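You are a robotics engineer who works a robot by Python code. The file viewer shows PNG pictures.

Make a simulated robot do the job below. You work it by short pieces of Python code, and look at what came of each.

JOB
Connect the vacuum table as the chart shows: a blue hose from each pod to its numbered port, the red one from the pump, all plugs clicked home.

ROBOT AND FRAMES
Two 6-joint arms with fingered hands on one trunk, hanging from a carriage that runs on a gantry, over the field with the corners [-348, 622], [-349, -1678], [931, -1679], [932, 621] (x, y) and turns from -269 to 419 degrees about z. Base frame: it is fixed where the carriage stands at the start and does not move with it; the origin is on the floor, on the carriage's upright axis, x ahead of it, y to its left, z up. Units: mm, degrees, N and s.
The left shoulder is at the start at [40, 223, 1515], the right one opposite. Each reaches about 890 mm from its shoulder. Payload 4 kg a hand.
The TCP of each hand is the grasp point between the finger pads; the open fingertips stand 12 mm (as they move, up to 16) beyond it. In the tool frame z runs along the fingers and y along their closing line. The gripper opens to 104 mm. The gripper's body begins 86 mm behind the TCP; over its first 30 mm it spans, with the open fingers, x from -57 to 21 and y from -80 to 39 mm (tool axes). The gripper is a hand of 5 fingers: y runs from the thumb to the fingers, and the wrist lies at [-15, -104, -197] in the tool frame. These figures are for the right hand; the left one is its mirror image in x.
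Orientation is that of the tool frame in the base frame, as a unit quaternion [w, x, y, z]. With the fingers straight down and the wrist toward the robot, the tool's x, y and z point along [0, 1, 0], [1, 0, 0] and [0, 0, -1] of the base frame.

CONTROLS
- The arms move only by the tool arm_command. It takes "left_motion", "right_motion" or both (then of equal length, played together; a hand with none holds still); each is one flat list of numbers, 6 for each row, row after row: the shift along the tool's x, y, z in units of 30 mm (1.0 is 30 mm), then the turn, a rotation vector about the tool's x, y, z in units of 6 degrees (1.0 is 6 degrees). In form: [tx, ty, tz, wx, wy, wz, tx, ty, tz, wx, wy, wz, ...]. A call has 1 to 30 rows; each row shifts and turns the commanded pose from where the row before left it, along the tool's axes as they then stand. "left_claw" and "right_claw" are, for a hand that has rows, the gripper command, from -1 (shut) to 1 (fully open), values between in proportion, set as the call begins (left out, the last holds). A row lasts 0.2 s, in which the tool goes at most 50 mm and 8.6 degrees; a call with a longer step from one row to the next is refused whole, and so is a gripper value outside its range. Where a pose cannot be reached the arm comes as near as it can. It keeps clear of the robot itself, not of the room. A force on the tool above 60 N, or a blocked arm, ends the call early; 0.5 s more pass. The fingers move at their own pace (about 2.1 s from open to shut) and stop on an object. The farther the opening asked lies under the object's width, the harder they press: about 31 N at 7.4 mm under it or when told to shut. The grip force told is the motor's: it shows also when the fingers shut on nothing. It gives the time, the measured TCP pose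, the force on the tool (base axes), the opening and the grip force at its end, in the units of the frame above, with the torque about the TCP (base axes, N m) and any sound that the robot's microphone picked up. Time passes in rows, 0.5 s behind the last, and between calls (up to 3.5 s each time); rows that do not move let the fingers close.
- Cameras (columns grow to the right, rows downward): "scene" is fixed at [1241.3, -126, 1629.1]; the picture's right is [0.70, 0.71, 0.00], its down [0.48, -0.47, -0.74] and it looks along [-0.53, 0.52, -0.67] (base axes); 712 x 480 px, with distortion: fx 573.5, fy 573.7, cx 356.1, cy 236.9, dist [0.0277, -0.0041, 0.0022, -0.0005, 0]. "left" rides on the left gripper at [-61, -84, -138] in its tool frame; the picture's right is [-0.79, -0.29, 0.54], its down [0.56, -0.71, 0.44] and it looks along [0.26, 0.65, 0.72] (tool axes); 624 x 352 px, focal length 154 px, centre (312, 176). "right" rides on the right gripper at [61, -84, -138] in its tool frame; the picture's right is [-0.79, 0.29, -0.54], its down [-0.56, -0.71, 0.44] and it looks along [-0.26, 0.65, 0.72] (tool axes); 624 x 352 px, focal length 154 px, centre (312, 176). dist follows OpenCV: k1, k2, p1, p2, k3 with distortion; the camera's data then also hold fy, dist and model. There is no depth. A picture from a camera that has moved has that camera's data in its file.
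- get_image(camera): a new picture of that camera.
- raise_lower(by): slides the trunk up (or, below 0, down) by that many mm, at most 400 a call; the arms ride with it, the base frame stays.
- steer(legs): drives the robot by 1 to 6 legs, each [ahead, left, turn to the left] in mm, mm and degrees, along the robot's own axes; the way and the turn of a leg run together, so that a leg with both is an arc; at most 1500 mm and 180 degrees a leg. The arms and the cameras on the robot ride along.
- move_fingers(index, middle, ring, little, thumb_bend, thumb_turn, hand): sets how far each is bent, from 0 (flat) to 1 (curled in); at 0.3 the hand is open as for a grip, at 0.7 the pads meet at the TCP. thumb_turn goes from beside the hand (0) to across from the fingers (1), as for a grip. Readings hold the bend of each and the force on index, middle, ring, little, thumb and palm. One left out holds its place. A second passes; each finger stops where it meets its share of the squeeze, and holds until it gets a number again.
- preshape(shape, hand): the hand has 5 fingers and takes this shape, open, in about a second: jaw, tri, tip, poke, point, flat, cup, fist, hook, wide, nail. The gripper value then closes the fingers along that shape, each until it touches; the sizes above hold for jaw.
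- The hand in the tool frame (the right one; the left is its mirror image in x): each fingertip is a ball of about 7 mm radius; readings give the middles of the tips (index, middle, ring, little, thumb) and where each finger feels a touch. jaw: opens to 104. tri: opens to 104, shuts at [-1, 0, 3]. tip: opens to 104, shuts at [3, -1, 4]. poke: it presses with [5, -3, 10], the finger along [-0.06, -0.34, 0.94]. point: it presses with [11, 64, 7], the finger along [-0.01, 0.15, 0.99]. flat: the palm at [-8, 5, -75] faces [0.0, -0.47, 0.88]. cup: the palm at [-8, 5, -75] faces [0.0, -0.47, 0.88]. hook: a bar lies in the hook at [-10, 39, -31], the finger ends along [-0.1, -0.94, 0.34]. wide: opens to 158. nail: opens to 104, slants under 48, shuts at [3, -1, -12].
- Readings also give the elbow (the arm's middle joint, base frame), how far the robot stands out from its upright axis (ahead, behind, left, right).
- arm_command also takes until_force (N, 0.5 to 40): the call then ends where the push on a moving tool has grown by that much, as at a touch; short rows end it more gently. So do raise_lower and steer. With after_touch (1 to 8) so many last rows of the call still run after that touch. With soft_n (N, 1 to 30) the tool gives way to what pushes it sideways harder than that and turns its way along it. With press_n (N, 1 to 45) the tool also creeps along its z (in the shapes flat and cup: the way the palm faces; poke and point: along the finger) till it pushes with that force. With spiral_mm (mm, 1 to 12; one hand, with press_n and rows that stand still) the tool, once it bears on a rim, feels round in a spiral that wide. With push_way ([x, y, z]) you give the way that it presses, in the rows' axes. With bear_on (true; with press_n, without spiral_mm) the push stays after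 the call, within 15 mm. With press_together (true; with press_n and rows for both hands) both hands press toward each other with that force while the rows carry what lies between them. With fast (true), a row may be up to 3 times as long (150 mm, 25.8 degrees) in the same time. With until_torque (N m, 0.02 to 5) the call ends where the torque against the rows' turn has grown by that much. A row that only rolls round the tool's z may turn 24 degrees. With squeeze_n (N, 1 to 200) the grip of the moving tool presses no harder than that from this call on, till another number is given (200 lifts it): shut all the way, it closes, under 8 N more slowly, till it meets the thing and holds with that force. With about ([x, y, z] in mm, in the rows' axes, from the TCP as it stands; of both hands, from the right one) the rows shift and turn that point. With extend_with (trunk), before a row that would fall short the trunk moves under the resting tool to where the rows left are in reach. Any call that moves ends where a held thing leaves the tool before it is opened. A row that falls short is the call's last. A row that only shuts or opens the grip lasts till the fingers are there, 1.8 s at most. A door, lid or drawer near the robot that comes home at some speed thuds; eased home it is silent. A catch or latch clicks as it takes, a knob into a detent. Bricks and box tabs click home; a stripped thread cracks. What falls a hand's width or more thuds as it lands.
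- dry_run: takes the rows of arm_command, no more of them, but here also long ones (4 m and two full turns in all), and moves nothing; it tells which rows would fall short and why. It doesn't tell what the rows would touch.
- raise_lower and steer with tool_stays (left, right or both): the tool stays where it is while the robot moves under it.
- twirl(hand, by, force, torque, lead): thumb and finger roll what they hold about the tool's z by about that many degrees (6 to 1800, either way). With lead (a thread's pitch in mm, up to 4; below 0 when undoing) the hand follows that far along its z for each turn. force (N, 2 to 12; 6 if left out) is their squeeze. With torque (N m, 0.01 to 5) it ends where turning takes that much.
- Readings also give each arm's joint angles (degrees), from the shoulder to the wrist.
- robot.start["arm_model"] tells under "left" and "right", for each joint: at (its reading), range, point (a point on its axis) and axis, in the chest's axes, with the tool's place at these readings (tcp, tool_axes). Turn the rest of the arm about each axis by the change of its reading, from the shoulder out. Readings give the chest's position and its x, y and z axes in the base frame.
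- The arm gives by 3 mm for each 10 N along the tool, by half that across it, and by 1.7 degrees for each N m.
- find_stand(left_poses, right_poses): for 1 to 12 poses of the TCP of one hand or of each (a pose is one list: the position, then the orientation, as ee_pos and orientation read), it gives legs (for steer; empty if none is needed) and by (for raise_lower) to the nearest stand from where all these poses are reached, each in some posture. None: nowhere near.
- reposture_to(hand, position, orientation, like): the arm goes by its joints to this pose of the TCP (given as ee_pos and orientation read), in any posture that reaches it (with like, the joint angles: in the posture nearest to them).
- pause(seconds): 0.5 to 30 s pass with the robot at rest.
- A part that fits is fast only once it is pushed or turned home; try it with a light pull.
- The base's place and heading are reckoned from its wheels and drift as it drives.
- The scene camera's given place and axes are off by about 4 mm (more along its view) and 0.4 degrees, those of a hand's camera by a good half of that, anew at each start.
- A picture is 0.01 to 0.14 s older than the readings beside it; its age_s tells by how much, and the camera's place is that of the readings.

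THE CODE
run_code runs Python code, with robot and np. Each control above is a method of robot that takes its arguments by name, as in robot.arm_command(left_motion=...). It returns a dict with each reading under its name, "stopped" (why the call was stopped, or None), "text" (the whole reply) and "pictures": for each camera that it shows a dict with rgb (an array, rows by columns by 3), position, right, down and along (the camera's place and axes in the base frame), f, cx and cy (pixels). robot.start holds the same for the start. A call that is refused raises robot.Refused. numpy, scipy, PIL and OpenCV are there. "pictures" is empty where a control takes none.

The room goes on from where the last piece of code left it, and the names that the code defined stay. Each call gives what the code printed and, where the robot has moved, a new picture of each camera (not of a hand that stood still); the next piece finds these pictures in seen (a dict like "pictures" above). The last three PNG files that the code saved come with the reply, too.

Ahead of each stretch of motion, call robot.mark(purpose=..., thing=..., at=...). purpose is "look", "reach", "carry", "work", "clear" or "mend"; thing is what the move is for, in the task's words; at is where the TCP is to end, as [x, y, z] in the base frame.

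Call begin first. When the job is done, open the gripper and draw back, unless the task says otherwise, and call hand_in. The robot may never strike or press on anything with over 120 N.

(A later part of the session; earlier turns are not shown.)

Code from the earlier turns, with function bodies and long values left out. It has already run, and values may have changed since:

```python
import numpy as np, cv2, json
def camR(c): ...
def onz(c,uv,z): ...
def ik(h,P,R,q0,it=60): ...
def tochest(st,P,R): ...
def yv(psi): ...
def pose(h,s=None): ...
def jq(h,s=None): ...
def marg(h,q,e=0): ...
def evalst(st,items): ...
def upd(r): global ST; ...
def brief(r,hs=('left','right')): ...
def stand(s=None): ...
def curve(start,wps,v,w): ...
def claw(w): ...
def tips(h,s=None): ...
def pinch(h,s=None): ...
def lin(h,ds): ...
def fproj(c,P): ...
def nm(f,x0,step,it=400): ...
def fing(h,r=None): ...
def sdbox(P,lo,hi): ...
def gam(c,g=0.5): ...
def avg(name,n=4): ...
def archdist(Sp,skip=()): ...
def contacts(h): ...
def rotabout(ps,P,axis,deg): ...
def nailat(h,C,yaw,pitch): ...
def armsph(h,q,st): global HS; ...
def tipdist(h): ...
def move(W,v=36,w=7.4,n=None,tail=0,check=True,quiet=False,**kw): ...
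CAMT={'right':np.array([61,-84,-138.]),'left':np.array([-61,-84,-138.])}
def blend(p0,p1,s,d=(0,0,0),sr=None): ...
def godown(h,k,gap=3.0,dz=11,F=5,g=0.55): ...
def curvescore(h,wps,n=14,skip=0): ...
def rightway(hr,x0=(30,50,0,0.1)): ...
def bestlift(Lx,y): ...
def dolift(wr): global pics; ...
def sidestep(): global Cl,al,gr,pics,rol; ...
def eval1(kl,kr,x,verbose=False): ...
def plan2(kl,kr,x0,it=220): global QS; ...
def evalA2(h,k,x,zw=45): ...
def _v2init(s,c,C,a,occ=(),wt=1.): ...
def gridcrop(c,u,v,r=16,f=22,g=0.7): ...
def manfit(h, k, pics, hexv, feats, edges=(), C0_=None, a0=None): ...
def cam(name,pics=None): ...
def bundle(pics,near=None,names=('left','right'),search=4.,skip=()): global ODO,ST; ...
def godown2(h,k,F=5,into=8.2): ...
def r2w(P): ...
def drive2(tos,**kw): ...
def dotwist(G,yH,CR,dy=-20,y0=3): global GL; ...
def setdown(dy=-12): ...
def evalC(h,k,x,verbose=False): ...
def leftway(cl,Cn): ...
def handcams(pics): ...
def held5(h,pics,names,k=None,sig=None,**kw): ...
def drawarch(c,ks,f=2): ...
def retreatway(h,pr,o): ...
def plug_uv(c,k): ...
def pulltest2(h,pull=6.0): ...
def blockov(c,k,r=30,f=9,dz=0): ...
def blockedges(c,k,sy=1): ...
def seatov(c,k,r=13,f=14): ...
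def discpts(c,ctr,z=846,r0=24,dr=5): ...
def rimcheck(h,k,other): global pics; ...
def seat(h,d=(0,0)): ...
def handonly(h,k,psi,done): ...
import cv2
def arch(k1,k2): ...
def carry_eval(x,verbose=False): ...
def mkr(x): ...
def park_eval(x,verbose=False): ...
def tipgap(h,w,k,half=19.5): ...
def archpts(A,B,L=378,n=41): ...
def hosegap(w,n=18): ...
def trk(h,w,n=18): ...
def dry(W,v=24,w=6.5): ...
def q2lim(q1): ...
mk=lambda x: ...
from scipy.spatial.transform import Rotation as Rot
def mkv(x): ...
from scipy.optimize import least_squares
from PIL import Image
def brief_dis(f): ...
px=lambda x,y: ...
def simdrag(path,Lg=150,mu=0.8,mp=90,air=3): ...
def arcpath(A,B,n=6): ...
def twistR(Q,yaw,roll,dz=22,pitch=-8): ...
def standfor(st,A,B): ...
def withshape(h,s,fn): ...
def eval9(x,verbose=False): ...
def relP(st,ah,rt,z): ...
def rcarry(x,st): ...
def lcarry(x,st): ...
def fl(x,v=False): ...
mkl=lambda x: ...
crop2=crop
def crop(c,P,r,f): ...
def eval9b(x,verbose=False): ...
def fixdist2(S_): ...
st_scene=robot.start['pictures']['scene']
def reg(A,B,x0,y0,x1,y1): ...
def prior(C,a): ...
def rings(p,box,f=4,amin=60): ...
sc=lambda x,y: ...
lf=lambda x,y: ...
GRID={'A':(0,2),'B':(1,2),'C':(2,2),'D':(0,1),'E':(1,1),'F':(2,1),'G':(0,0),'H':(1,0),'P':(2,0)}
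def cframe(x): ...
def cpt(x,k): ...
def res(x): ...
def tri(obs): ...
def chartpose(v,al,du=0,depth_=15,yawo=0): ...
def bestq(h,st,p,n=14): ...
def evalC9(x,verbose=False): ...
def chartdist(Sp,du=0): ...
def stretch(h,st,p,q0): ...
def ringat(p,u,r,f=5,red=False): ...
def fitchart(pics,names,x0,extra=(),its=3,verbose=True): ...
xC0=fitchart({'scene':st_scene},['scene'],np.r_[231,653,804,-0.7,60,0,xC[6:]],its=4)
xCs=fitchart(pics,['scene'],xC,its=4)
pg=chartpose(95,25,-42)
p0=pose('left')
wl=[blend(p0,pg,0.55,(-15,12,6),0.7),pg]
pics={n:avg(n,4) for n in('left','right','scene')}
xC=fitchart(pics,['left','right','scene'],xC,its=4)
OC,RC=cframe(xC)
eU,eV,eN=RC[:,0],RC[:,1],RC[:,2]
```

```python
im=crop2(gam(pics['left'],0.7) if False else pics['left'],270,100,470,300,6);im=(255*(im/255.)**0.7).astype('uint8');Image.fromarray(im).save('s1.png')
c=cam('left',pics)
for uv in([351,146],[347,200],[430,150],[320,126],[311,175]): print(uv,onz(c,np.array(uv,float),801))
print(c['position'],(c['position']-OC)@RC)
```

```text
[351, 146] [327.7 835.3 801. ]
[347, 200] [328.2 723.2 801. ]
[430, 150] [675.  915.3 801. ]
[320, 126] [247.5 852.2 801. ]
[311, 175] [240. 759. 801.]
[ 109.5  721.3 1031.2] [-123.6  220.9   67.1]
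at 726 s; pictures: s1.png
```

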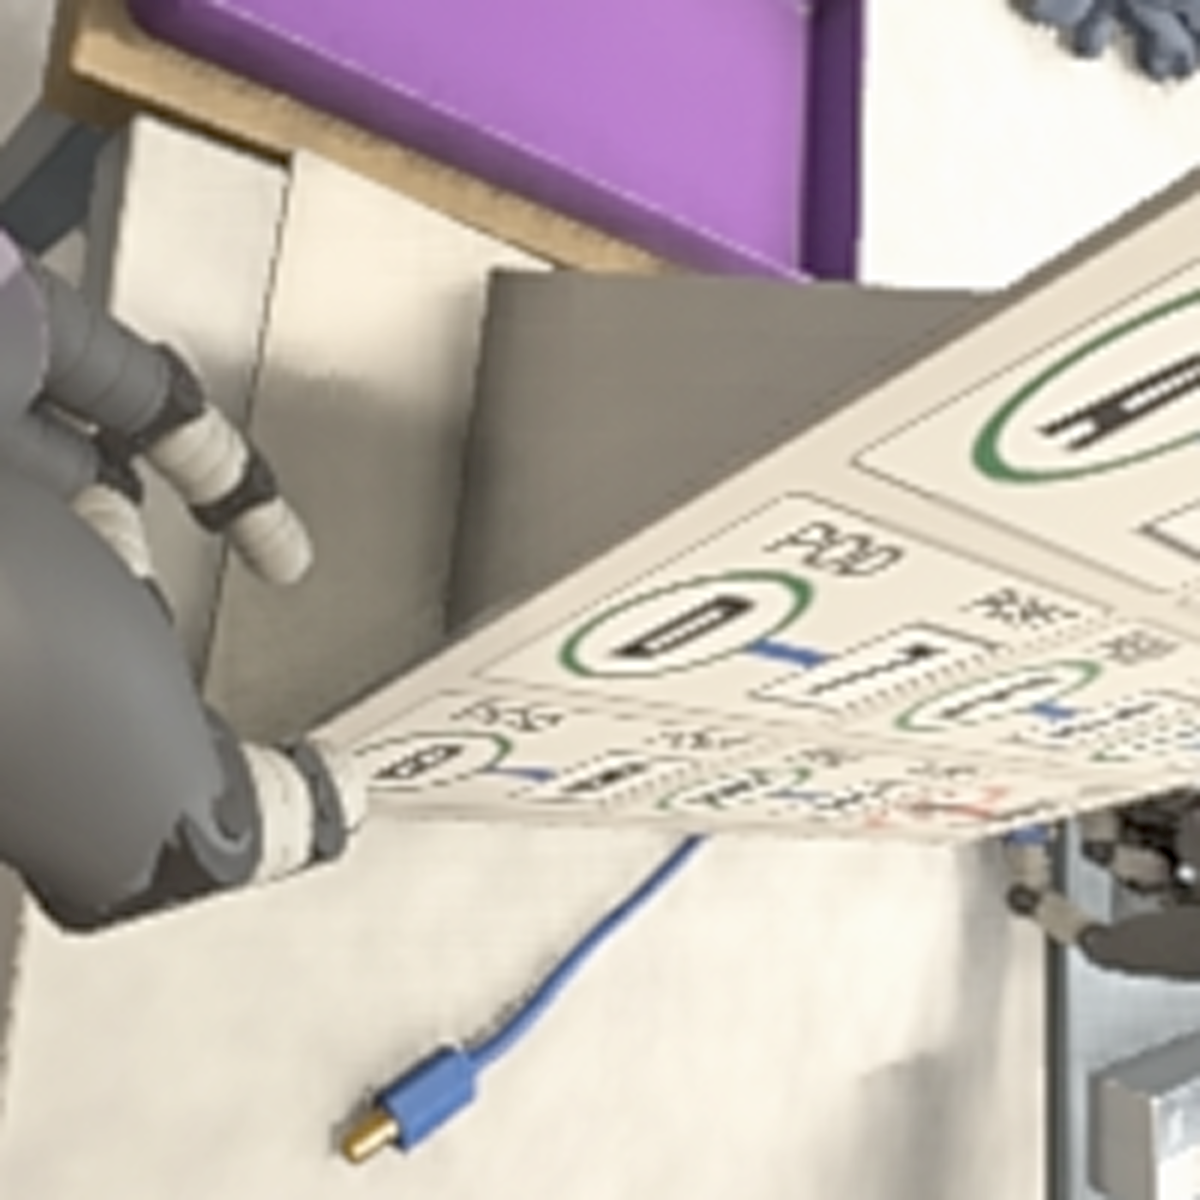

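```python
pc=chartpose(95,25,2);pc=(pc[0]-eN*0.8,pc[1])
r=move({'left':[pc]},v=14,w=4,left_claw=claw(20),quiet=True);print((tips('left')[[0,4]]-OC)@RC,r['left_contact_force'])
r=upd(robot.arm_command(left_motion=[0.]*6,left_claw=-1,squeeze_n=18));brief(r,['left','right']);fing('left');contacts('left');print((tips('left')[[0,4]]-OC)@RC,'dist R %.1f'%tipdist('right'))
```

```text
[[ 18.3  93.3 -19.3]
 [ 17.9  94.7  15.5]] [-0.1, 0.9, 0.8]
t 729.0 stopped: None | base [262.7, 72.6, 84.2] chest [261.4, 73.7, 1331.2]
  left pos [246.2, 707.2, 885.5] F [0.7, -0.6, 1.8] M [-0.03, 0.03, 0.0] w 0.0 grip 18.0 ff [11.1, 0.0, 0.0, 0.0, 12.2, 0.0] q [ 35.5  -1.7  58.5  41.  -74.6  46.3]
  right pos [712.6, 644.7, 803.6] F [-0.7, -0.1, 0.2] M [-0.02, -0.02, 0.0] w 10.2 grip 4.8 ff [4.1, 0.0, 0.0, 0.0, 4.0, 0.0] q [ 22.2  10.4  64.5   1.3 -46.3   8.1]
   > left_touch: [[-5.4, 1.1, 4.6], -, -, -, [-0.9, -0.9, 3.3]]
   > right_touch: [[5.6, 5.6, -11.6], -, -, -, [0.8, -8.7, -13.0]]
   > left joints allow a turn about the tool's z of: [50.0, -40.0]
left tips [-6.1  4.6  3.4] [-0.4 -6.3  2.9] bend [0.7, 0.94, 0.96, 0.97, 0.7, 1.0] ff [11.1, 0.0, 0.0, 0.0, 12.2, 0.0] w 0.0 grip 18.0 ['left_touch: [[-5.4, 1.1, 4.6], -, -, -, [-0.9, -0.9, 3.3]]']
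span 5.1 idx n [ 0.9 -3.4  1.4] thumb n [ 0.3  4.2 -3.4] pts [252.7 710.  886.6] [249.6 706.2 885.5]
[[19.2 95.6 -7.3]
 [17.4 92.9  4.6]] dist R 25.4
at 729 s; pictures: scene, left
```

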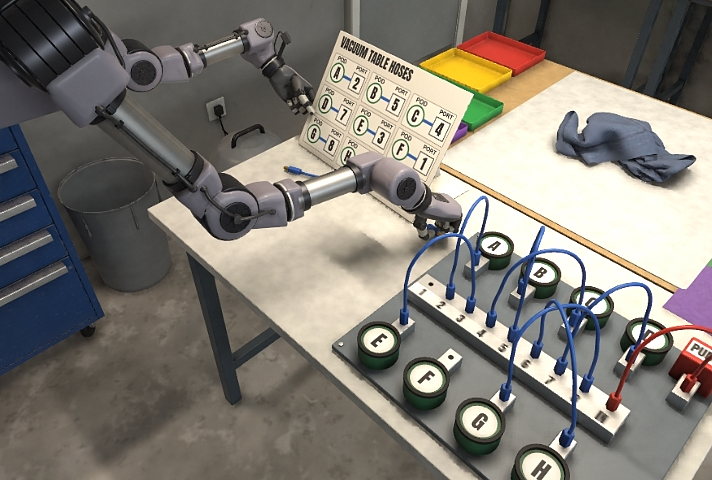

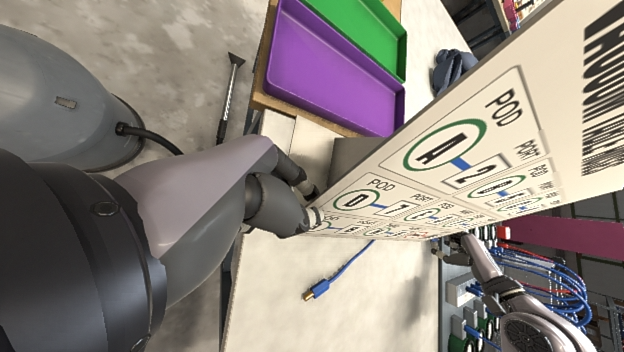

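```python
PL0=pose('left');ref2={n:avg(n,3) for n in('left','scene')}
robot.mark(purpose='work',thing='blue hose for pod F: draw it out along the chart\'s edge',at=[float(x) for x in pose('right')[0]+[20,3,2]])
r=upd(robot.arm_command(right_motion=lin('right',[(1,0,0),(2,0.5,0.5)]+[(3.4,0.5,0.3)]*5+[(0,0,0)]*2),right_claw=-1,squeeze_n=11,until_force=6));brief(r,['left','right']);print('dist %.1f'%tipdist('right'))
pics={n:avg(n,3) for n in('left','right','scene')}
Image.fromarray(np.vstack([crop2(ref2['left'],280,200,480,320,5),crop2(pics['left'],280,200,480,320,5)])).save('s1.png')
```

```text
t 737.3 stopped: stopped in row 6 (right hand): the force on the tool changed by as much as was asked; the commanded pose now lies on the row's line, as far along as the tool got | base [262.7, 72.6, 84.2] chest [261.3, 73.8, 1331.2]
  left pos [250.1, 706.4, 886.1] F [2.7, 0.2, -0.7] M [-0.02, 0.0, 0.02] w 0.0 grip 18.4 ff [16.4, 0.0, 0.0, 0.0, 16.4, 0.0] q [ 35.3  -2.   58.6  41.  -74.2  46.3]
  right pos [720.7, 646.9, 803.3] F [-2.3, -0.5, -0.2] M [-0.06, 0.0, -0.04] w 9.2 grip 10.7 ff [10.8, 0.1, 0.0, 0.0, 10.2, 0.1] q [ 23.   11.2  63.2   2.4 -45.7   7.4]
   > left_touch: [[-4.9, 1.3, 2.5], -, -, -, [-1.0, -1.7, 3.6]]
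   > right_touch: [[6.4, 4.9, -12.2], -, -, -, [1.2, -7.7, -13.2]]
   > right joints allow a turn about the tool's z of: [80.0, -60.0]
   > stopped in row 6 (right hand): the force on the tool changed by as much as was asked; the commanded pose now lies on the row's line, as far along as the tool got
dist 24.5
at 737 s; pictures: scene, right, left, s1.png
```

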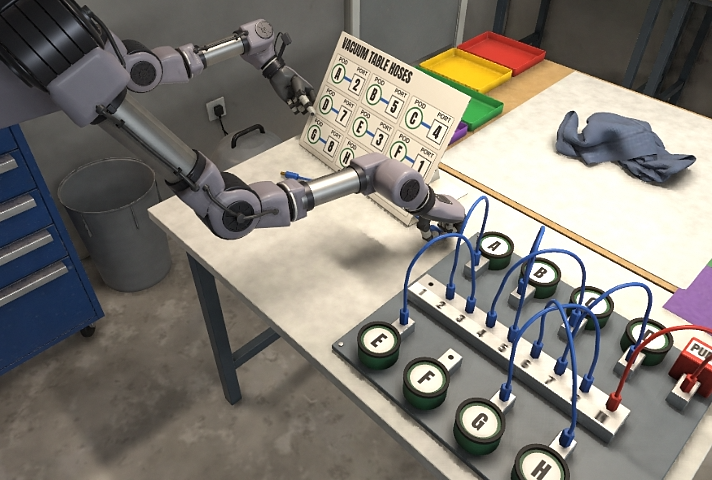

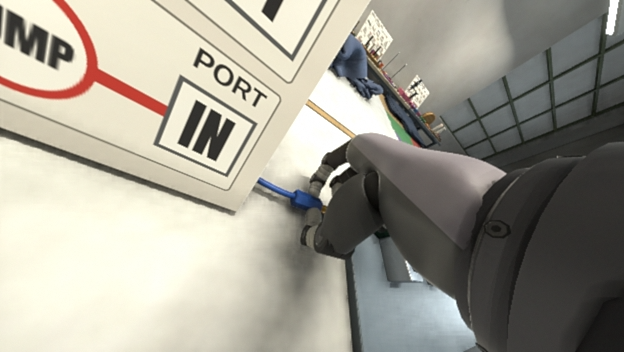

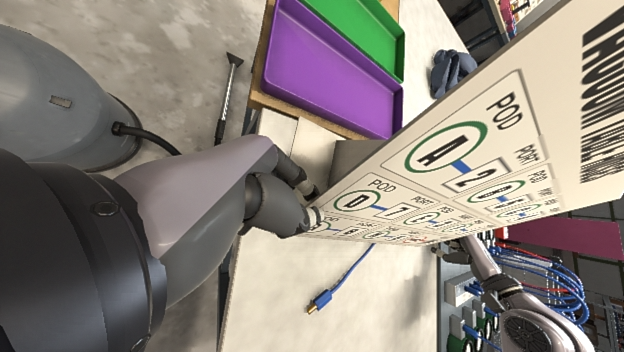

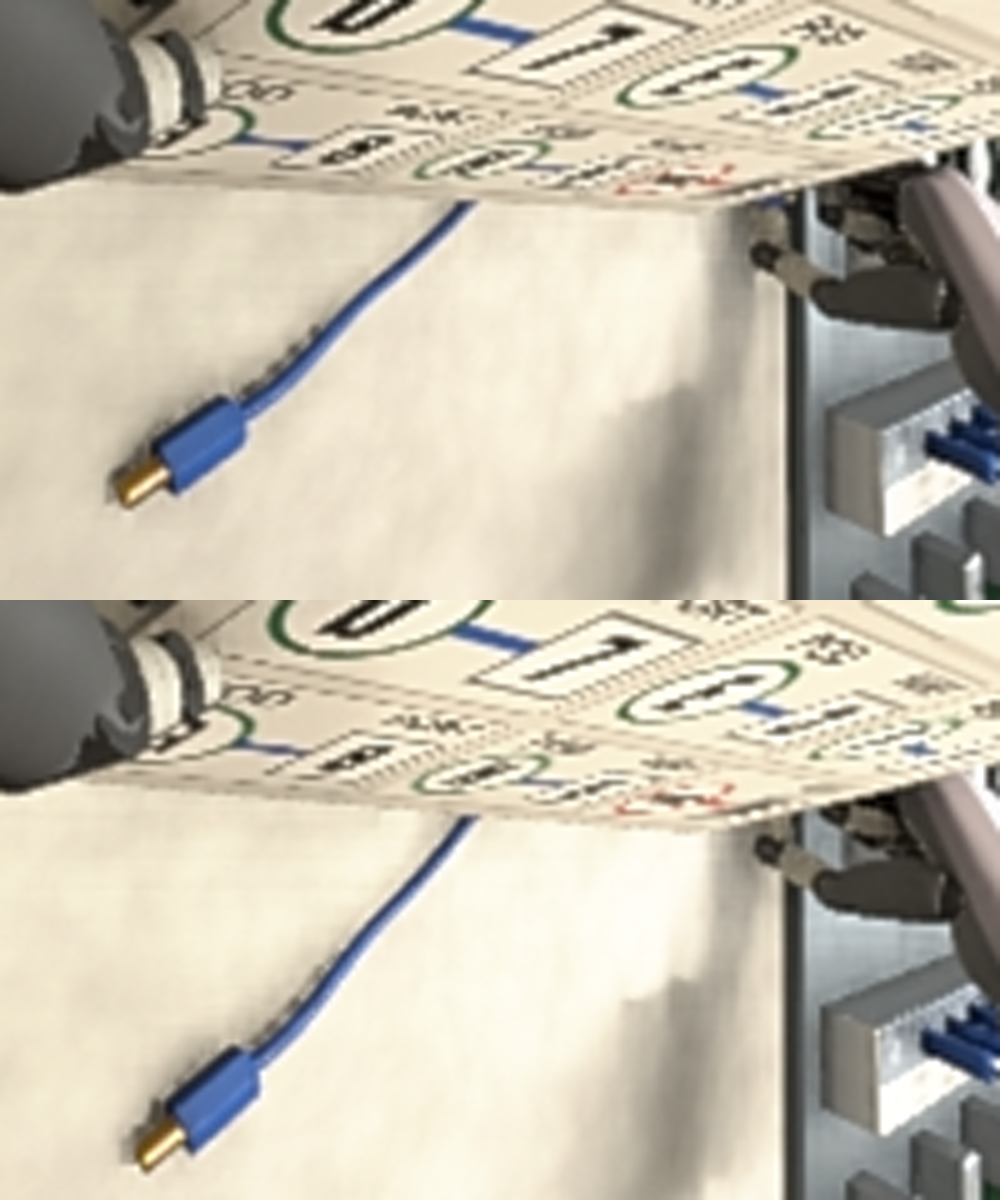

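```python
xC=fitchart(pics,['left','right','scene'],np.r_[xC[:3]+[3,0,0],xC[3]-2,xC[4:]],its=4);OC,RC=cframe(xC);eU,eV,eN=RC[:,0],RC[:,1],RC[:,2]
eB=np.cross([0,0,1.],eU);BR=cpt(xC,'BR').copy();BR[2]=801
r0=upd(robot.pause(seconds=0.5));print('F left',r0['left_contact_force'],'right',r0['right_contact_force'])
pL=pose('left');w=[rotabout(pL,BR,eB,a) for a in(3,6)];print([np.round(p[0]-pL[0],1) for p in w],curvescore('left',w,4)[0])
```

```text
chart [232.2 660.1 805.   -5.9  60.1  -0.1] r 22.3 scene off [ 2.  -2.1] BR [651.1 617.  806. ] ['lA', 'lB', 'lC', 'lD', 'lE', 'rP', 'sA', 'sB', 'sC', 'sD', 'sE', 'sF', 'sG', 'sH']
F left [2.2, -1.2, 1.6] right [-2.4, -0.7, -1.1]
[array([ 5. , -0.5, 21.3]), array([11.1, -1.1, 42.2])] 10.975488908641438
at 738 s; pictures: scene
```

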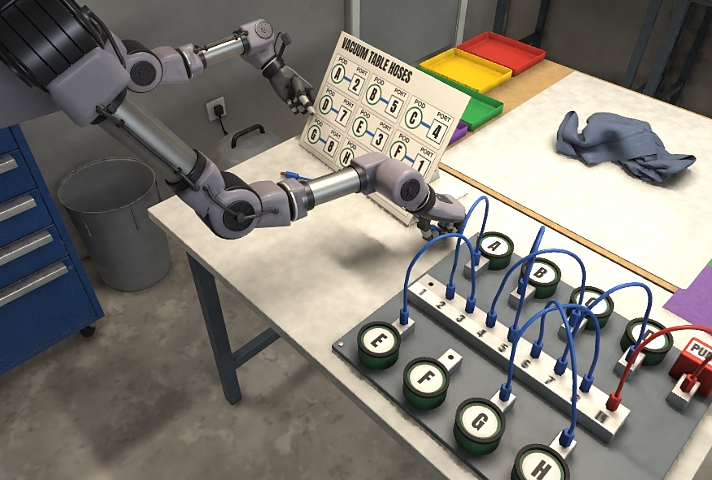

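```python
robot.mark(purpose='work',thing='chart: tilt it up off the last hose',at=[float(x) for x in w[-1][0]])
r=move({'left':w},v=10,w=3,tail=3);print('right F',r['right_contact_force'],'dist R %.1f'%tipdist('right'));fing('left')
pics={n:avg(n,3) for n in('left','right','scene')}
Image.fromarray(crop2(pics['left'],260,170,480,330,5)).save('s1.png');Image.fromarray(crop2(pics['scene'],270,110,400,200,8)).save('s2.png')
```

```text
t 739.7 stopped: None | base [262.7, 72.6, 84.2] chest [261.3, 73.7, 1331.2]
  left pos [259.6, 705.2, 927.7] F [1.1, 0.4, -2.0] M [-0.02, 0.01, 0.01] w 0.0 grip 17.9 ff [16.6, 0.0, 0.0, 0.0, 15.6, 0.1] q [ 34.5  -5.7  69.3  30.6 -81.9  53. ]
   > left_touch: [[-4.8, 0.7, 3.8], -, -, -, [-1.6, -1.6, 2.5]]
   > right_touch: [[6.4, 4.0, -12.2], -, -, -, [1.3, -8.7, -13.0]]
   > left joints allow a turn about the tool's z of: [70.0, -50.0]
right F [-1.6, -0.2, 0.1] dist R 24.5
left tips [-6.1  4.6  3.4] [-0.1 -4.5  3.3] bend [0.7, 1.0, 1.0, 1.0, 0.7, 1.0] ff [16.6, 0.0, 0.0, 0.0, 15.6, 0.1] w 0.0 grip 17.9 ['left_touch: [[-4.8, 0.7, 3.8], -, -, -, [-1.6, -1.6, 2.5]]']
at 743 s; pictures: scene, left, s1.png, s2.png
```

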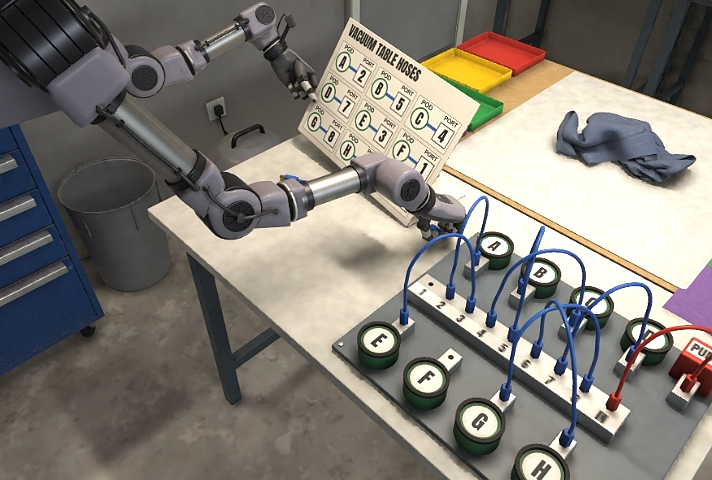

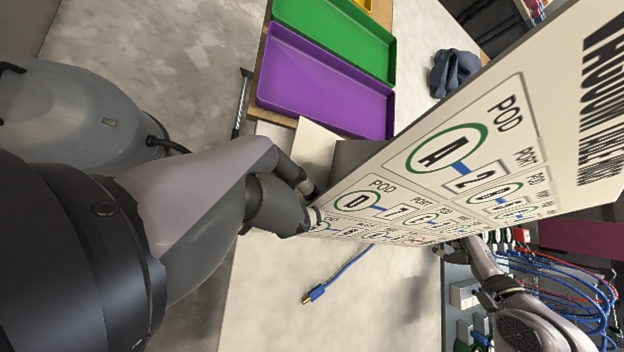

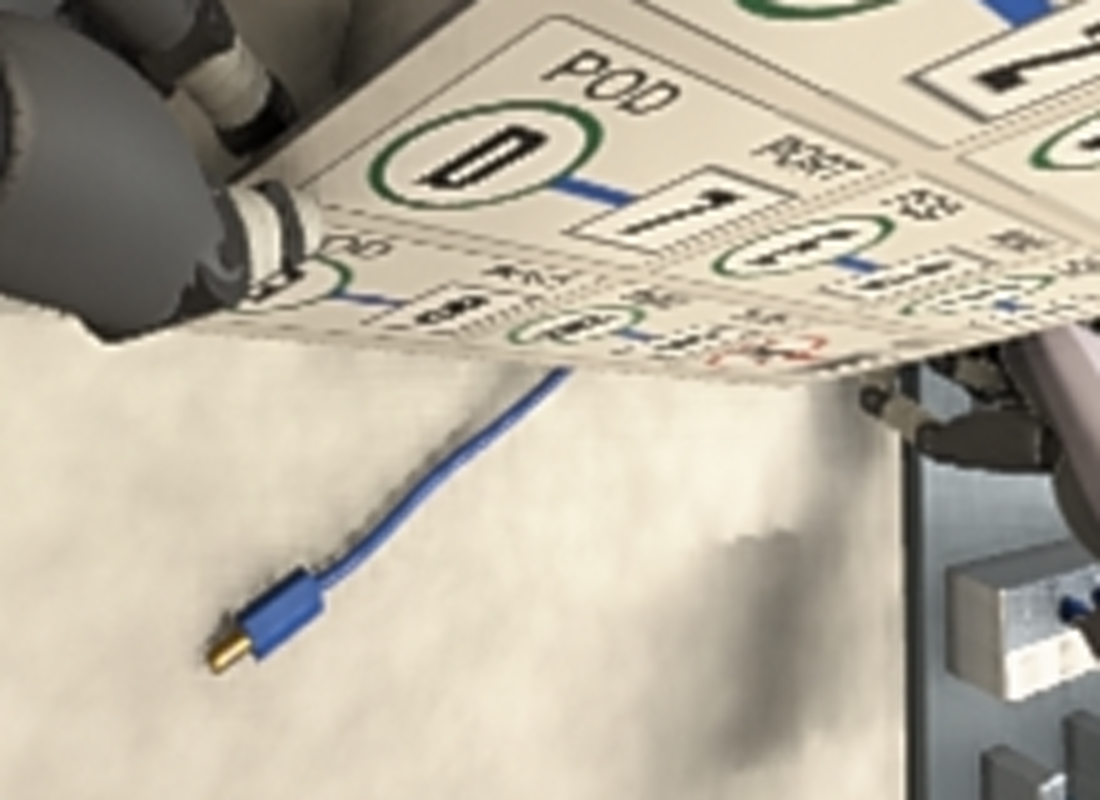

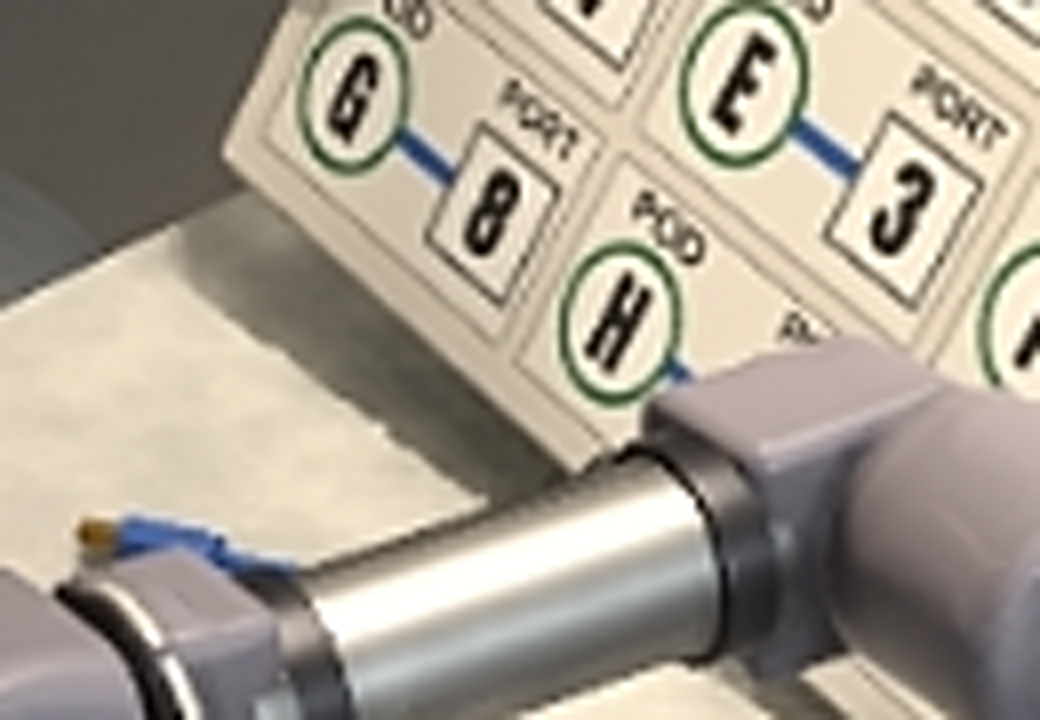

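```python
ref2={n:pics[n] for n in pics}
robot.mark(purpose='work',thing='chart: slide it off the last hose',at=[float(x) for x in pose('left')[0]+[-35,-3,0]])
r=upd(robot.arm_command(left_motion=lin('left',[(-2,0,0)]+[(-3.3,-0.3,0)]*10+[(0,0,0)]*2),until_force=8));brief(r,['left','right']);print('dist R %.1f'%tipdist('right'))
pics={n:avg(n,1) for n in('left','right','scene')}
Image.fromarray(np.vstack([crop2(ref2['left'],280,200,480,330,5),crop2(pics['left'],280,200,480,330,5)])).save('s1.png');Image.fromarray(np.hstack([crop2(ref2['right'],180,130,350,260,4),crop2(pics['right'],180,130,350,260,4)])).save('s2.png')
```

```text
t 746.1 stopped: stopped in row 8 (left hand): the force on the tool changed by as much as was asked; the commanded pose now lies on the row's line, as far along as the tool got | base [262.7, 72.6, 84.2] chest [261.3, 73.6, 1331.2]
  left pos [245.0, 702.9, 923.9] F [3.9, -0.9, -2.2] M [-0.04, 0.01, 0.0] w 0.0 grip 18.1 ff [16.3, 0.0, 0.0, 0.1, 15.0, 0.0] q [ 33.9  -4.   70.1  32.3 -82.8  52.5]
  right pos [717.0, 648.3, 804.3] F [-3.7, 0.0, -0.8] M [0.0, -0.05, -0.02] w 9.2 grip 11.3 ff [10.1, 0.1, 0.1, 0.0, 10.0, 0.0] q [ 23.   10.8  63.5   1.8 -45.9   7.7]
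   > left_touch: [[-5.0, 2.5, 2.9], -, -, -, [-1.0, -0.9, 2.5]]
   > right_touch: [[5.8, 5.1, -12.6], -, -, -, [1.5, -8.8, -13.4]]
   > left joints allow a turn about the tool's z of: [70.0, -50.0]
   > stopped in row 8 (left hand): the force on the tool changed by as much as was asked; the commanded pose now lies on the row's line, as far along as the tool got
dist R 23.7
at 748 s; pictures: scene, right, left, s1.png, s2.png
```

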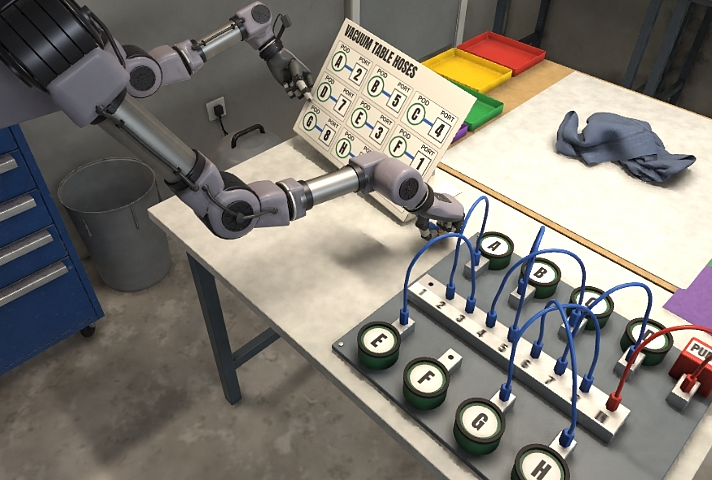

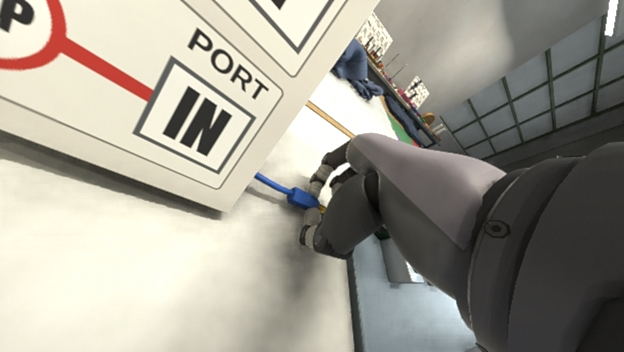

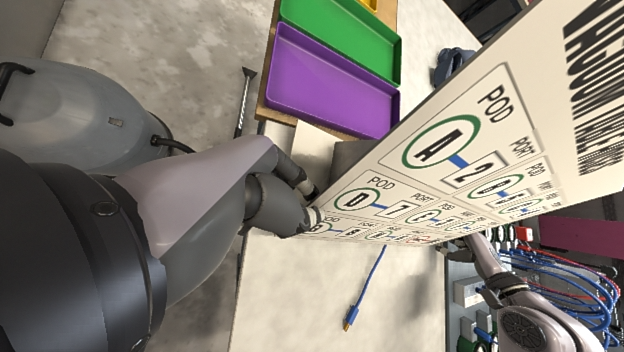

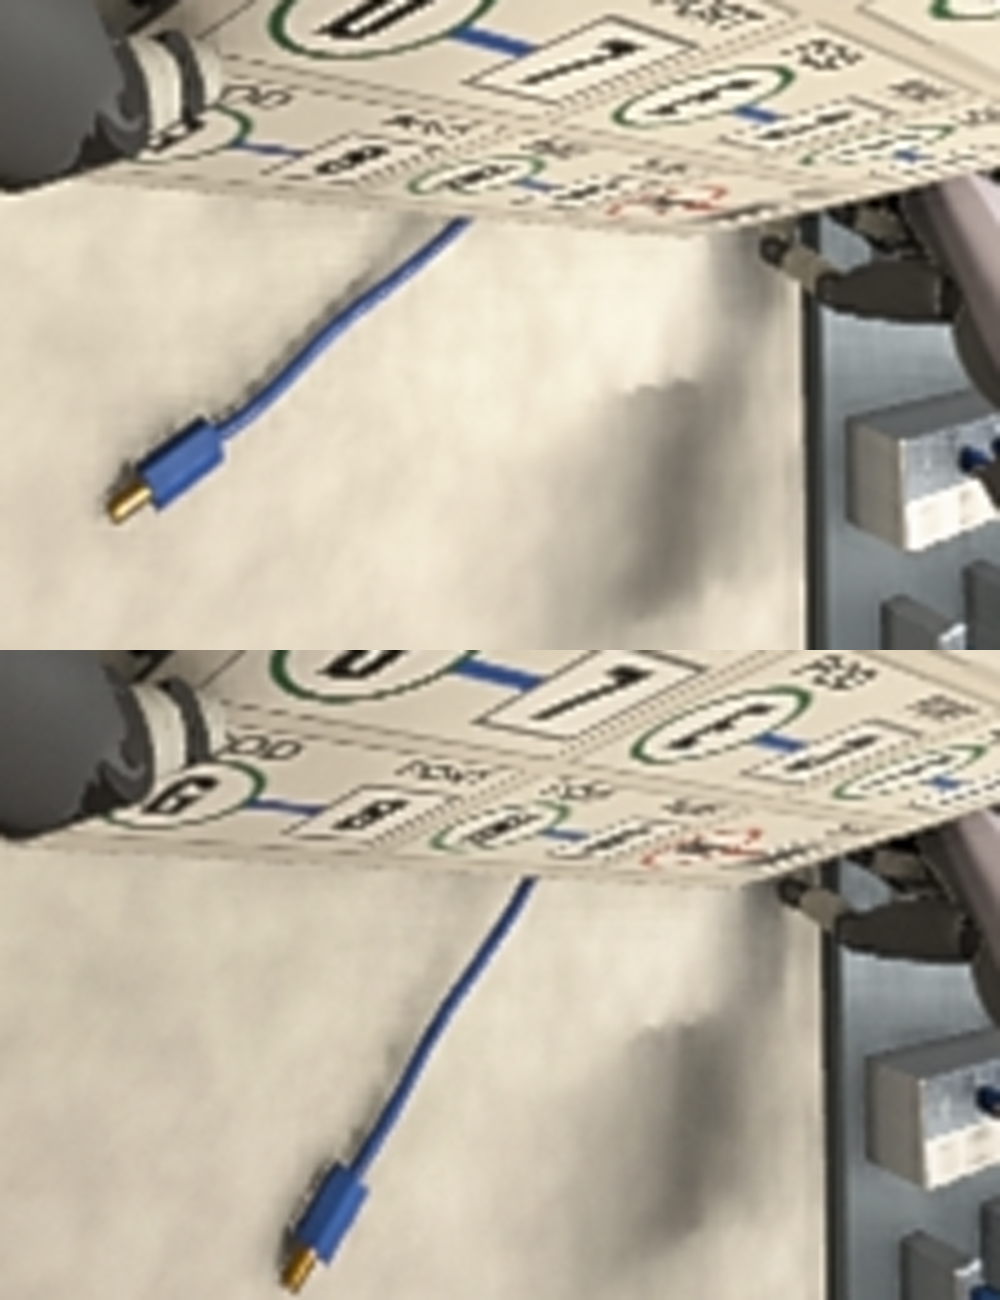

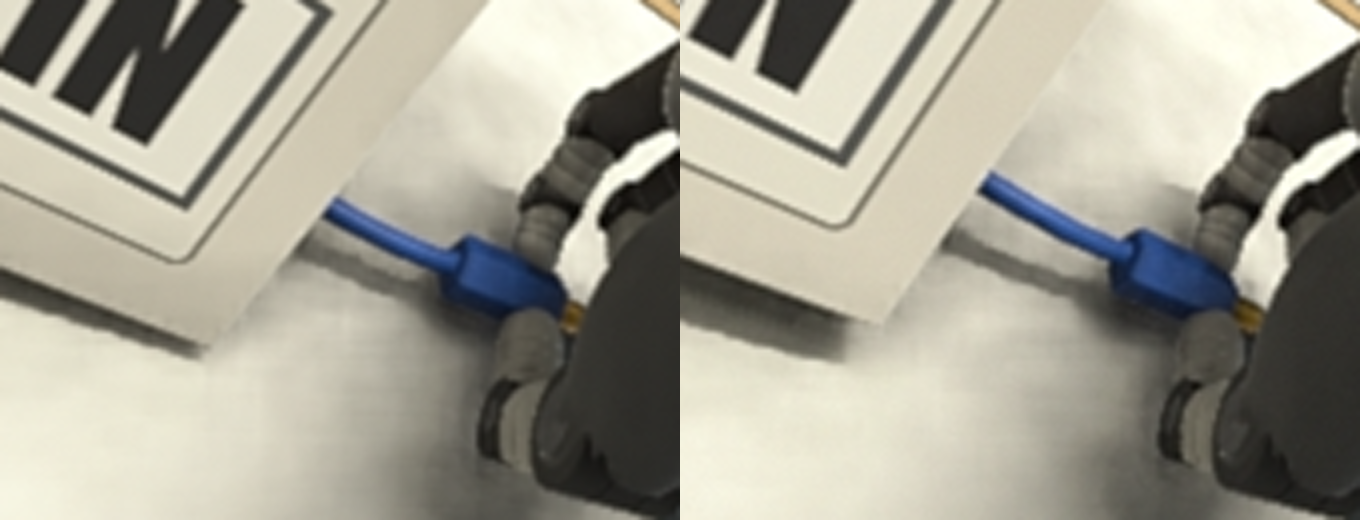

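```python
def fitchart2(pics,names,x0,its=5):
    CM={n:cam(n,pics) for n in names};x=np.array(x0,float);PX={}
    for n in names:
        c=CM[n];im=cv2.resize(np.clip(pics[n]['rgb'],0,255).astype('uint8'),None,fx=3,fy=3,interpolation=cv2.INTER_CUBIC).astype('f')
        for red in(0,1):
            g=((im[...,0]-im[...,1]>40)&(im[...,0]-im[...,2]>40)) if red else (im[...,1]-im[...,0]>4)&(im[...,1]-im[...,2]>6)
            ys,xs=np.nonzero(g);U=np.c_[(xs+.5)/3-.5,(ys+.5)/3-.5][::2];d=np.c_[(U[:,0]-c['cx'])/c['f'],(U[:,1]-c['cy'])/c['f'],np.ones(len(U))]
            if 'dist' in c: r2=(d[:,:2]**2).sum(1);d[:,:2]/=(1+c['dist'][0]*r2)[:,None];d[:,1]-=c['dist'][2]*(r2+2*d[:,1]**2);d[:,0]-=2*c['dist'][2]*d[:,0]*d[:,1]
            PX[n,red]=d@camR(c).T
    so=np.array([1.5,-1.5,0])
    for it in range(its):
        D=[];O,Rm=cframe(x)
        for (n,red),d in PX.items():
            if not len(d): continue
            p=CM[n]['position']+(so if n=='scene' else 0);t=((O-p)@Rm[:,2])/(d@Rm[:,2]);Q=(p+d*t[:,None]-O)@Rm
            for k,(i,j) in GRID.items():
                if (k=='P')!=bool(red) or (n=='left' and it<2 and k not in 'AD'): continue
                cc=np.array([x[8]+i*x[9],x[10]+j*x[11]]);m=(t>0)&(np.abs(np.linalg.norm(Q[:,:2]-cc,axis=1)-22.3)<(20,14,8,5,5,5)[it])
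                if m.sum()>60: D.append((n,k,cc,d[m][::max(1,m.sum()//120)]))
        def res(y):
            O,Rm=cframe(y);o=[]
            for n,k,cc,d in D:
                p=CM[n]['position']+(so if n=='scene' else 0);t=((O-p)@Rm[:,2])/(d@Rm[:,2]);Q=(p+d*t[:,None]-O)@Rm;o.append((np.linalg.norm(Q[:,:2]-cc,axis=1)-22.3)/np.sqrt(len(d))*3)
            return np.concatenate(o+[(y-x0[:6])*0.03])
        rr=least_squares(res,x[:6]);x[:6]=rr.x
    print('chart',np.round(x[:6],1),'rms %.2f'%np.sqrt(2*rr.cost/9/len(D)),'BR',cpt(x,'BR'),''.join(n[0]+k+' ' for n,k,_,_ in D));return x
def onedge(c,uv,x):
    O,Rm=cframe(x);us=np.arange(0,421.);U=fproj(c,O+us[:,None]*Rm[:,0]);i=np.linalg.norm(U-uv,axis=1).argmin();return us[i],O+us[i]*Rm[:,0],np.linalg.norm(U[i]-uv)
x1=fitchart2(ref2,['left','right','scene'],np.r_[234,660,847,-6,60,6,xC[6:]])
x2=fitchart2(pics,['left','right','scene'],np.r_[220,655,848,-5,56,5,xC[6:]])
for P_,x,uv,pl in((ref2,x1,(280+465/5,200+219/5),(280+180/5,200+463/5)),(pics,x2,(280+530/5,200+(879-650)/5),(280+327/5,200+(1212-650)/5))):
    c=cam('left',P_);u,X,e=onedge(c,np.array(uv),x);L=onz(c,np.array(pl),808);print('crossing u',u,X,'%.1f'%e,'plug',L,'length %.0f'%np.linalg.norm(L-X),'heading %.0f'%np.degrees(np.arctan2(*(X-L)[1::-1])))
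```

```text
chart [233.6 659.6 849.   -6.2  60.1   6. ] rms 1.48 BR [650.  614.2 805. ] lA lB lC lD lE rP sA sB sC sD sE sF sG sH 
chart [223.1 650.9 848.9  -5.   55.9   4.1] rms 1.84 BR [641.5 614.4 818.9] lA lB lC lD lE lG lH rP sA sB sC sD sE sF sG sH 
crossing u 233.0 [464.  634.5 824.7] 0.8 plug [342.4 544.  808. ] length 152 heading 37
crossing u 257.0 [478.5 628.6 830.6] 0.3 plug [396.5 496.8 808. ] length 157 heading 58
at 748 s; pictures: none, as the robot has not moved
```

```python
pL=pose('left');pR=pose('right');GLp=pinch('left');print(GLp,pL[0],pR[0])
def rz(p,P,a,d): q=rotabout(p,np.array(P,float),[0,0,1],a);return (q[0]+np.array(d,float),q[1])
Gr=pR[0]+pR[1]@np.array([3.8,-1.8,-12.5])
wl=[rz(pL,GLp,-1,(9,-12,0)),rz(pL,GLp,-9,(4,-62,-4))]
wr=[rz(pR,Gr,-4,(-1,-25,0)),rz(pR,Gr,-18,(-17,-140,-1))]
print(curvescore('left',wl,6)[0],curvescore('right',wr,6)[:2],[round(np.linalg.norm((a[0]-b[0])[:2])) for a,b in zip([pL]+wl,[pR]+wr)],dry({'left':wl,'right':wr},14,3))
# where the right camera could look from afterwards
xP=x2.copy();xP[3]=-15;xP[4]=60;xP[5]=5.5;O,Rm=cframe(xP);g=(GLp-cframe(x2)[0])@cframe(x2)[1];xP[:3]+=GLp+[4,-62,-4]-(O+Rm@g);print('chart then',np.round(xP[:6]),cpt(xP,'BR'),cpt(xP,'TR'))
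```

```text
[249.9 703.4 924.7] [245.  702.9 923.9] [717.  648.3 804.3]
7.899794584766165 (np.float64(12.730400293996789), np.float64(69.61766579894994)) [475, 467, 471] every row is in reach
chart then [218. 600. 842. -15.  60.   6.] [622.6 491.9 801.5] [ 685.8  631.1 1061.6]
at 750 s; pictures: scene
```

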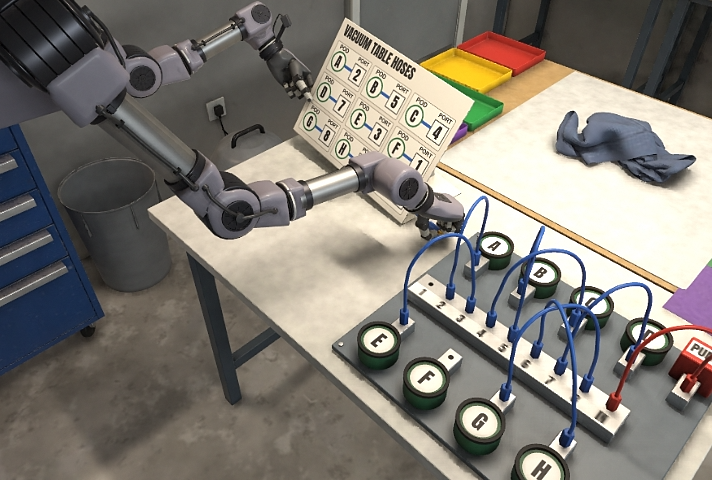

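```python
def chartS(Sp,x):
    O,Rm=cframe(x);Q=(Sp[:,:3]-O)@Rm;eb=Rm[:,1]*0.5-Rm[:,2]*0.866;ez=Rm[:,1]*0.866+Rm[:,2]*0.5;D=Sp[:,:3]-O;F=np.c_[D@Rm[:,0],D@eb,D@ez]
    br=np.maximum(sdbox(F,(84,0,0),(337,178,262)),Q[:,2])
    return np.minimum(np.minimum(sdbox(Q,(0,-3,-4),(421,302,0)),sdbox(F,(0,0,-3),(421,190,2))),br)-Sp[:,3]
def cw(x,u,b,z):
    O,Rm=cframe(x);return O+Rm[:,0]*u+(Rm[:,1]*0.5-Rm[:,2]*0.866)*b+(Rm[:,1]*0.866+Rm[:,2]*0.5)*z
def campix(h,p,X):
    d=p[1].T@(X-p[0])-CAMT[h];s=1 if h=='right' else -1
    z=d@[-0.26*s,0.65,0.72];return np.array([d@[-0.79,0.29*s,-0.54*s],d@[-0.56*s,-0.71,0.44]])/z*154+[312,176] if z>0 else np.array([9e3,9e3])
wl=[rz(pL,GLp,-1,(2,-10,0)),rz(pL,GLp,-9,(-78,-56,-4))]
wr=[rz(pR,Gr,-4,(-8,-22,0)),rz(pR,Gr,-18,(-101,-132,-1))]
print(curvescore('left',wl,6)[0],curvescore('right',wr,6)[:2],[round(np.linalg.norm((a[0]-b[0])[:2])) for a,b in zip([pL]+wl,[pR]+wr)],dry({'left':wl,'right':wr},14,3))
xP=x2.copy();xP[3]=-15;xP[4]=60;xP[5]=5.5;O,Rm=cframe(xP);xP[:3]+=GLp+[-78,-56,-4]-(O+Rm@g);print('chart then',np.round(xP[:6]),cpt(xP,'BR'),cpt(xP,'TR'))
def lookpose(y): return rotabout(nailat('right',y[:3],y[3],y[4]),np.array(y[:3]),yv(y[3]),y[5])
def evlook(y,xP,v=False):
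    p=lookpose(y);m,q=evalst(stand(),[('right',[p],jq('right'))]);S=armsph('right',q[0],stand());ch=chartS(S,xP).min();cp=p[0]+p[1]@CAMT['right'];O,Rm=cframe(xP);n=(cp-O)@Rm[:,2];u=(cp-O)@Rm[:,0]
    T=cw(xP,337,55,5);uv=campix('right',p,T);d=np.linalg.norm(T-cp);zmin=(S[:,2]-S[:,3]).min()
    if v: print(np.round(y),'m %.1f chart %.0f arch %.0f n %.0f u %.0f d %.0f zmin %.0f'%(m,ch,archdist(S),n,u,d,zmin),uv,np.round(q[0]))
    return -min(m,4)+0.3*max(0,25-ch)+0.3*max(0,35-archdist(S))+0.1*max(0,n+30)+0.03*d+0.05*max(0,70-uv[0])+0.05*max(0,40-uv[1])+0.05*max(0,uv[1]-310)+0.1*max(0,uv[0]-260)+0.3*max(0,822-zmin)+0.02*(abs(y[4])+abs(y[5]))+0.01*abs(y[3]+10)
r=nm(lambda y:evlook(y,xP),[630,680,835,35,0,0],[20,20,10,10,10,10],300);evlook(r.x,xP,True);yK=r.x
```

```text
7.541948834973638 (np.float64(6.9535692246102485), np.float64(78.0104031573397)) [475, 467, 468] every row is in reach
chart then [136. 606. 842. -15.  60.   6.] [540.6 497.9 801.5] [ 603.8  637.1 1061.6]
[612. 702. 838.  37.  15.   2.] m 6.0 chart 25 arch 83 n -29 u 454 d 221 zmin 829 [ 72.2 200.3] [ 54.  11.  20.  48. -57. -50.]
at 750 s; pictures: scene
```

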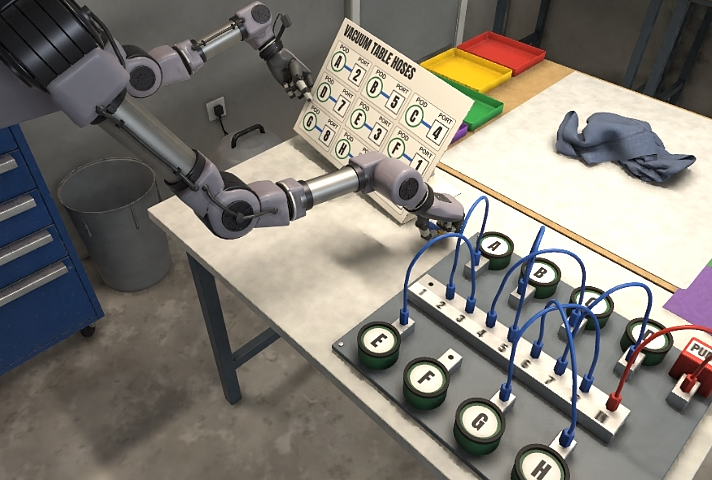

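```python
robot.mark(purpose='mend',thing='chart with the last hose caught in it: draw it forward',at=[float(x) for x in wr[-1][0]])
r=move({'left':wl,'right':wr},v=11,w=3,tail=1,left_claw=-1,right_claw=-1,squeeze_n=16);print('dist R %.1f'%tipdist('right'))
pics={n:avg(n,2) for n in('left','right','scene')}
x3=fitchart2(pics,['left','right','scene'],xP)
```

```text
t 754.2 stopped: None | base [262.7, 72.6, 84.2] chest [261.4, 73.7, 1331.1]
  left pos [164.4, 649.3, 922.5] F [2.3, -1.0, -1.7] M [-0.02, 0.04, 0.02] w 0.0 grip 16.0 ff [15.3, 0.1, 0.0, 0.0, 14.6, 0.0] q [ 27.    6.5  81.4  45.1 -92.6  46.5]
  right pos [617.8, 513.2, 802.0] F [-1.3, 0.8, -0.6] M [0.01, -0.04, 0.01] w 8.7 grip 15.8 ff [15.1, 0.1, 0.0, 0.0, 14.8, 0.0] q [ -2.   -3.3  94.  -27.1 -57.2  33.6]
   > left_touch: [[-4.9, 1.4, 2.7], -, -, -, [-0.9, -1.0, 3.2]]
   > right_touch: [[6.9, 5.9, -11.8], -, -, -, [0.5, -8.0, -13.0]]
   > left joints allow a turn about the tool's z of: [80.0, -50.0]
   > right joints allow a turn about the tool's z of: [140.0, -160.0]
dist R 23.5
chart [136.7 604.8 845.5 -11.8  59.9   5.4] rms 1.54 BR [547.  519.1 805.5] lA lB lC lD lE rP sA sB sC sD sE sF sG sH sP
at 757 s; pictures: scene, right, left
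```

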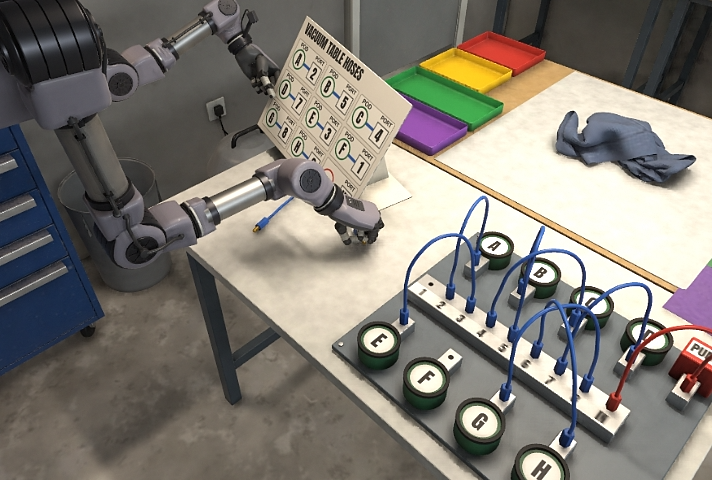

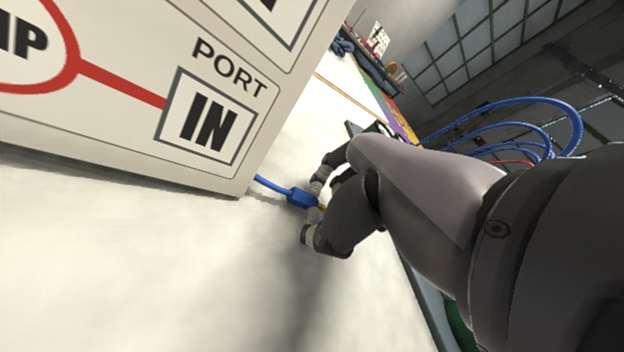

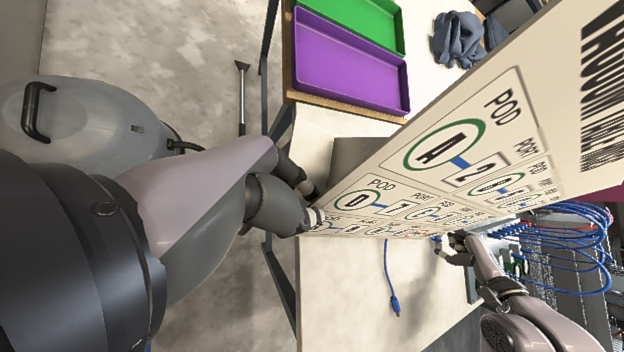

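```python
pR=pose('right');Gr=pR[0]+pR[1]@np.array([3.8,-1.8,-12.5]);P2=cw(x3,337,55,5);L0=np.linalg.norm((Gr-P2)[:2]);print(Gr,P2,L0)
def ev2(y,v=False):
    d=np.array(y[:2])-P2[:2];hd=np.degrees(np.arctan2(d[1],d[0]))
    if v: print('len %.0f heading %.0f'%(np.linalg.norm(d),hd))
    return evlook(y,x3,v)+0.3*abs(np.linalg.norm(d)-(L0-8))+0.05*max(0,abs(hd-y[3])-12)+0.05*max(0,y[2]-835)
r=nm(ev2,[600,715,832,40,8,0],[15,15,8,10,8,8],400);ev2(r.x,True);yK=r.x
hdK=np.degrees(np.arctan2(*(yK[:2]-P2[:2])[::-1]));hd0=np.degrees(np.arctan2(*(Gr[:2]-P2[:2])[::-1]));print(hd0,hdK)
wr=[]
for s in(0.33,0.66,1):
    hd=hd0+(hdK-hd0)*s;Q=P2+yv(hd)*(L0+(np.linalg.norm(yK[:2]-P2[:2])-L0)*min(1,s*1.5));Q[2]=Gr[2]+(yK[2]-Gr[2])*min(1,s*1.4)
    wr.append(lookpose([*Q,-18+(yK[3]+18)*s,-4+(yK[4]+4)*s,yK[5]*s]))
cv=curve(pose('right'),wr,36,7.4)[0];q=jq('right');o=[]
for t in np.linspace(0,1,11):
    q,e=ik('right',*tochest(stand(),*cv(t)),q);S=armsph('right',q,stand());o.append((round(marg('right',q,e),1),int(chartS(S,x3).min()),int(archdist(S))))
print(o,dry({'right':wr},16,5))
```

```text
[612.6 513.4 814.1] [476.8 590.  818.4] 155.9739926917308
len 148 heading 43
[584. 692. 838.  48.  14.   9.] m 6.3 chart 25 arch 84 n 3 u 462 d 203 zmin 827 [155.1 178.4] [ 53.  12.  21.  57. -62. -64.]
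-29.417955650457117 43.445196604131645
[(np.float64(7.3), 46, 188), (np.float64(10.8), 47, 176), (np.float64(14.1), 49, 160), (np.float64(14.4), 51, 149), (np.float64(14.5), 54, 142), (np.float64(14.9), 49, 142), (np.float64(15.5), 42, 127), (np.float64(16.2), 35, 109), (np.float64(17.1), 29, 93), (np.float64(16.2), 26, 84), (np.float64(4.9), 24, 84)] every row is in reach
at 761 s; pictures: scene
```

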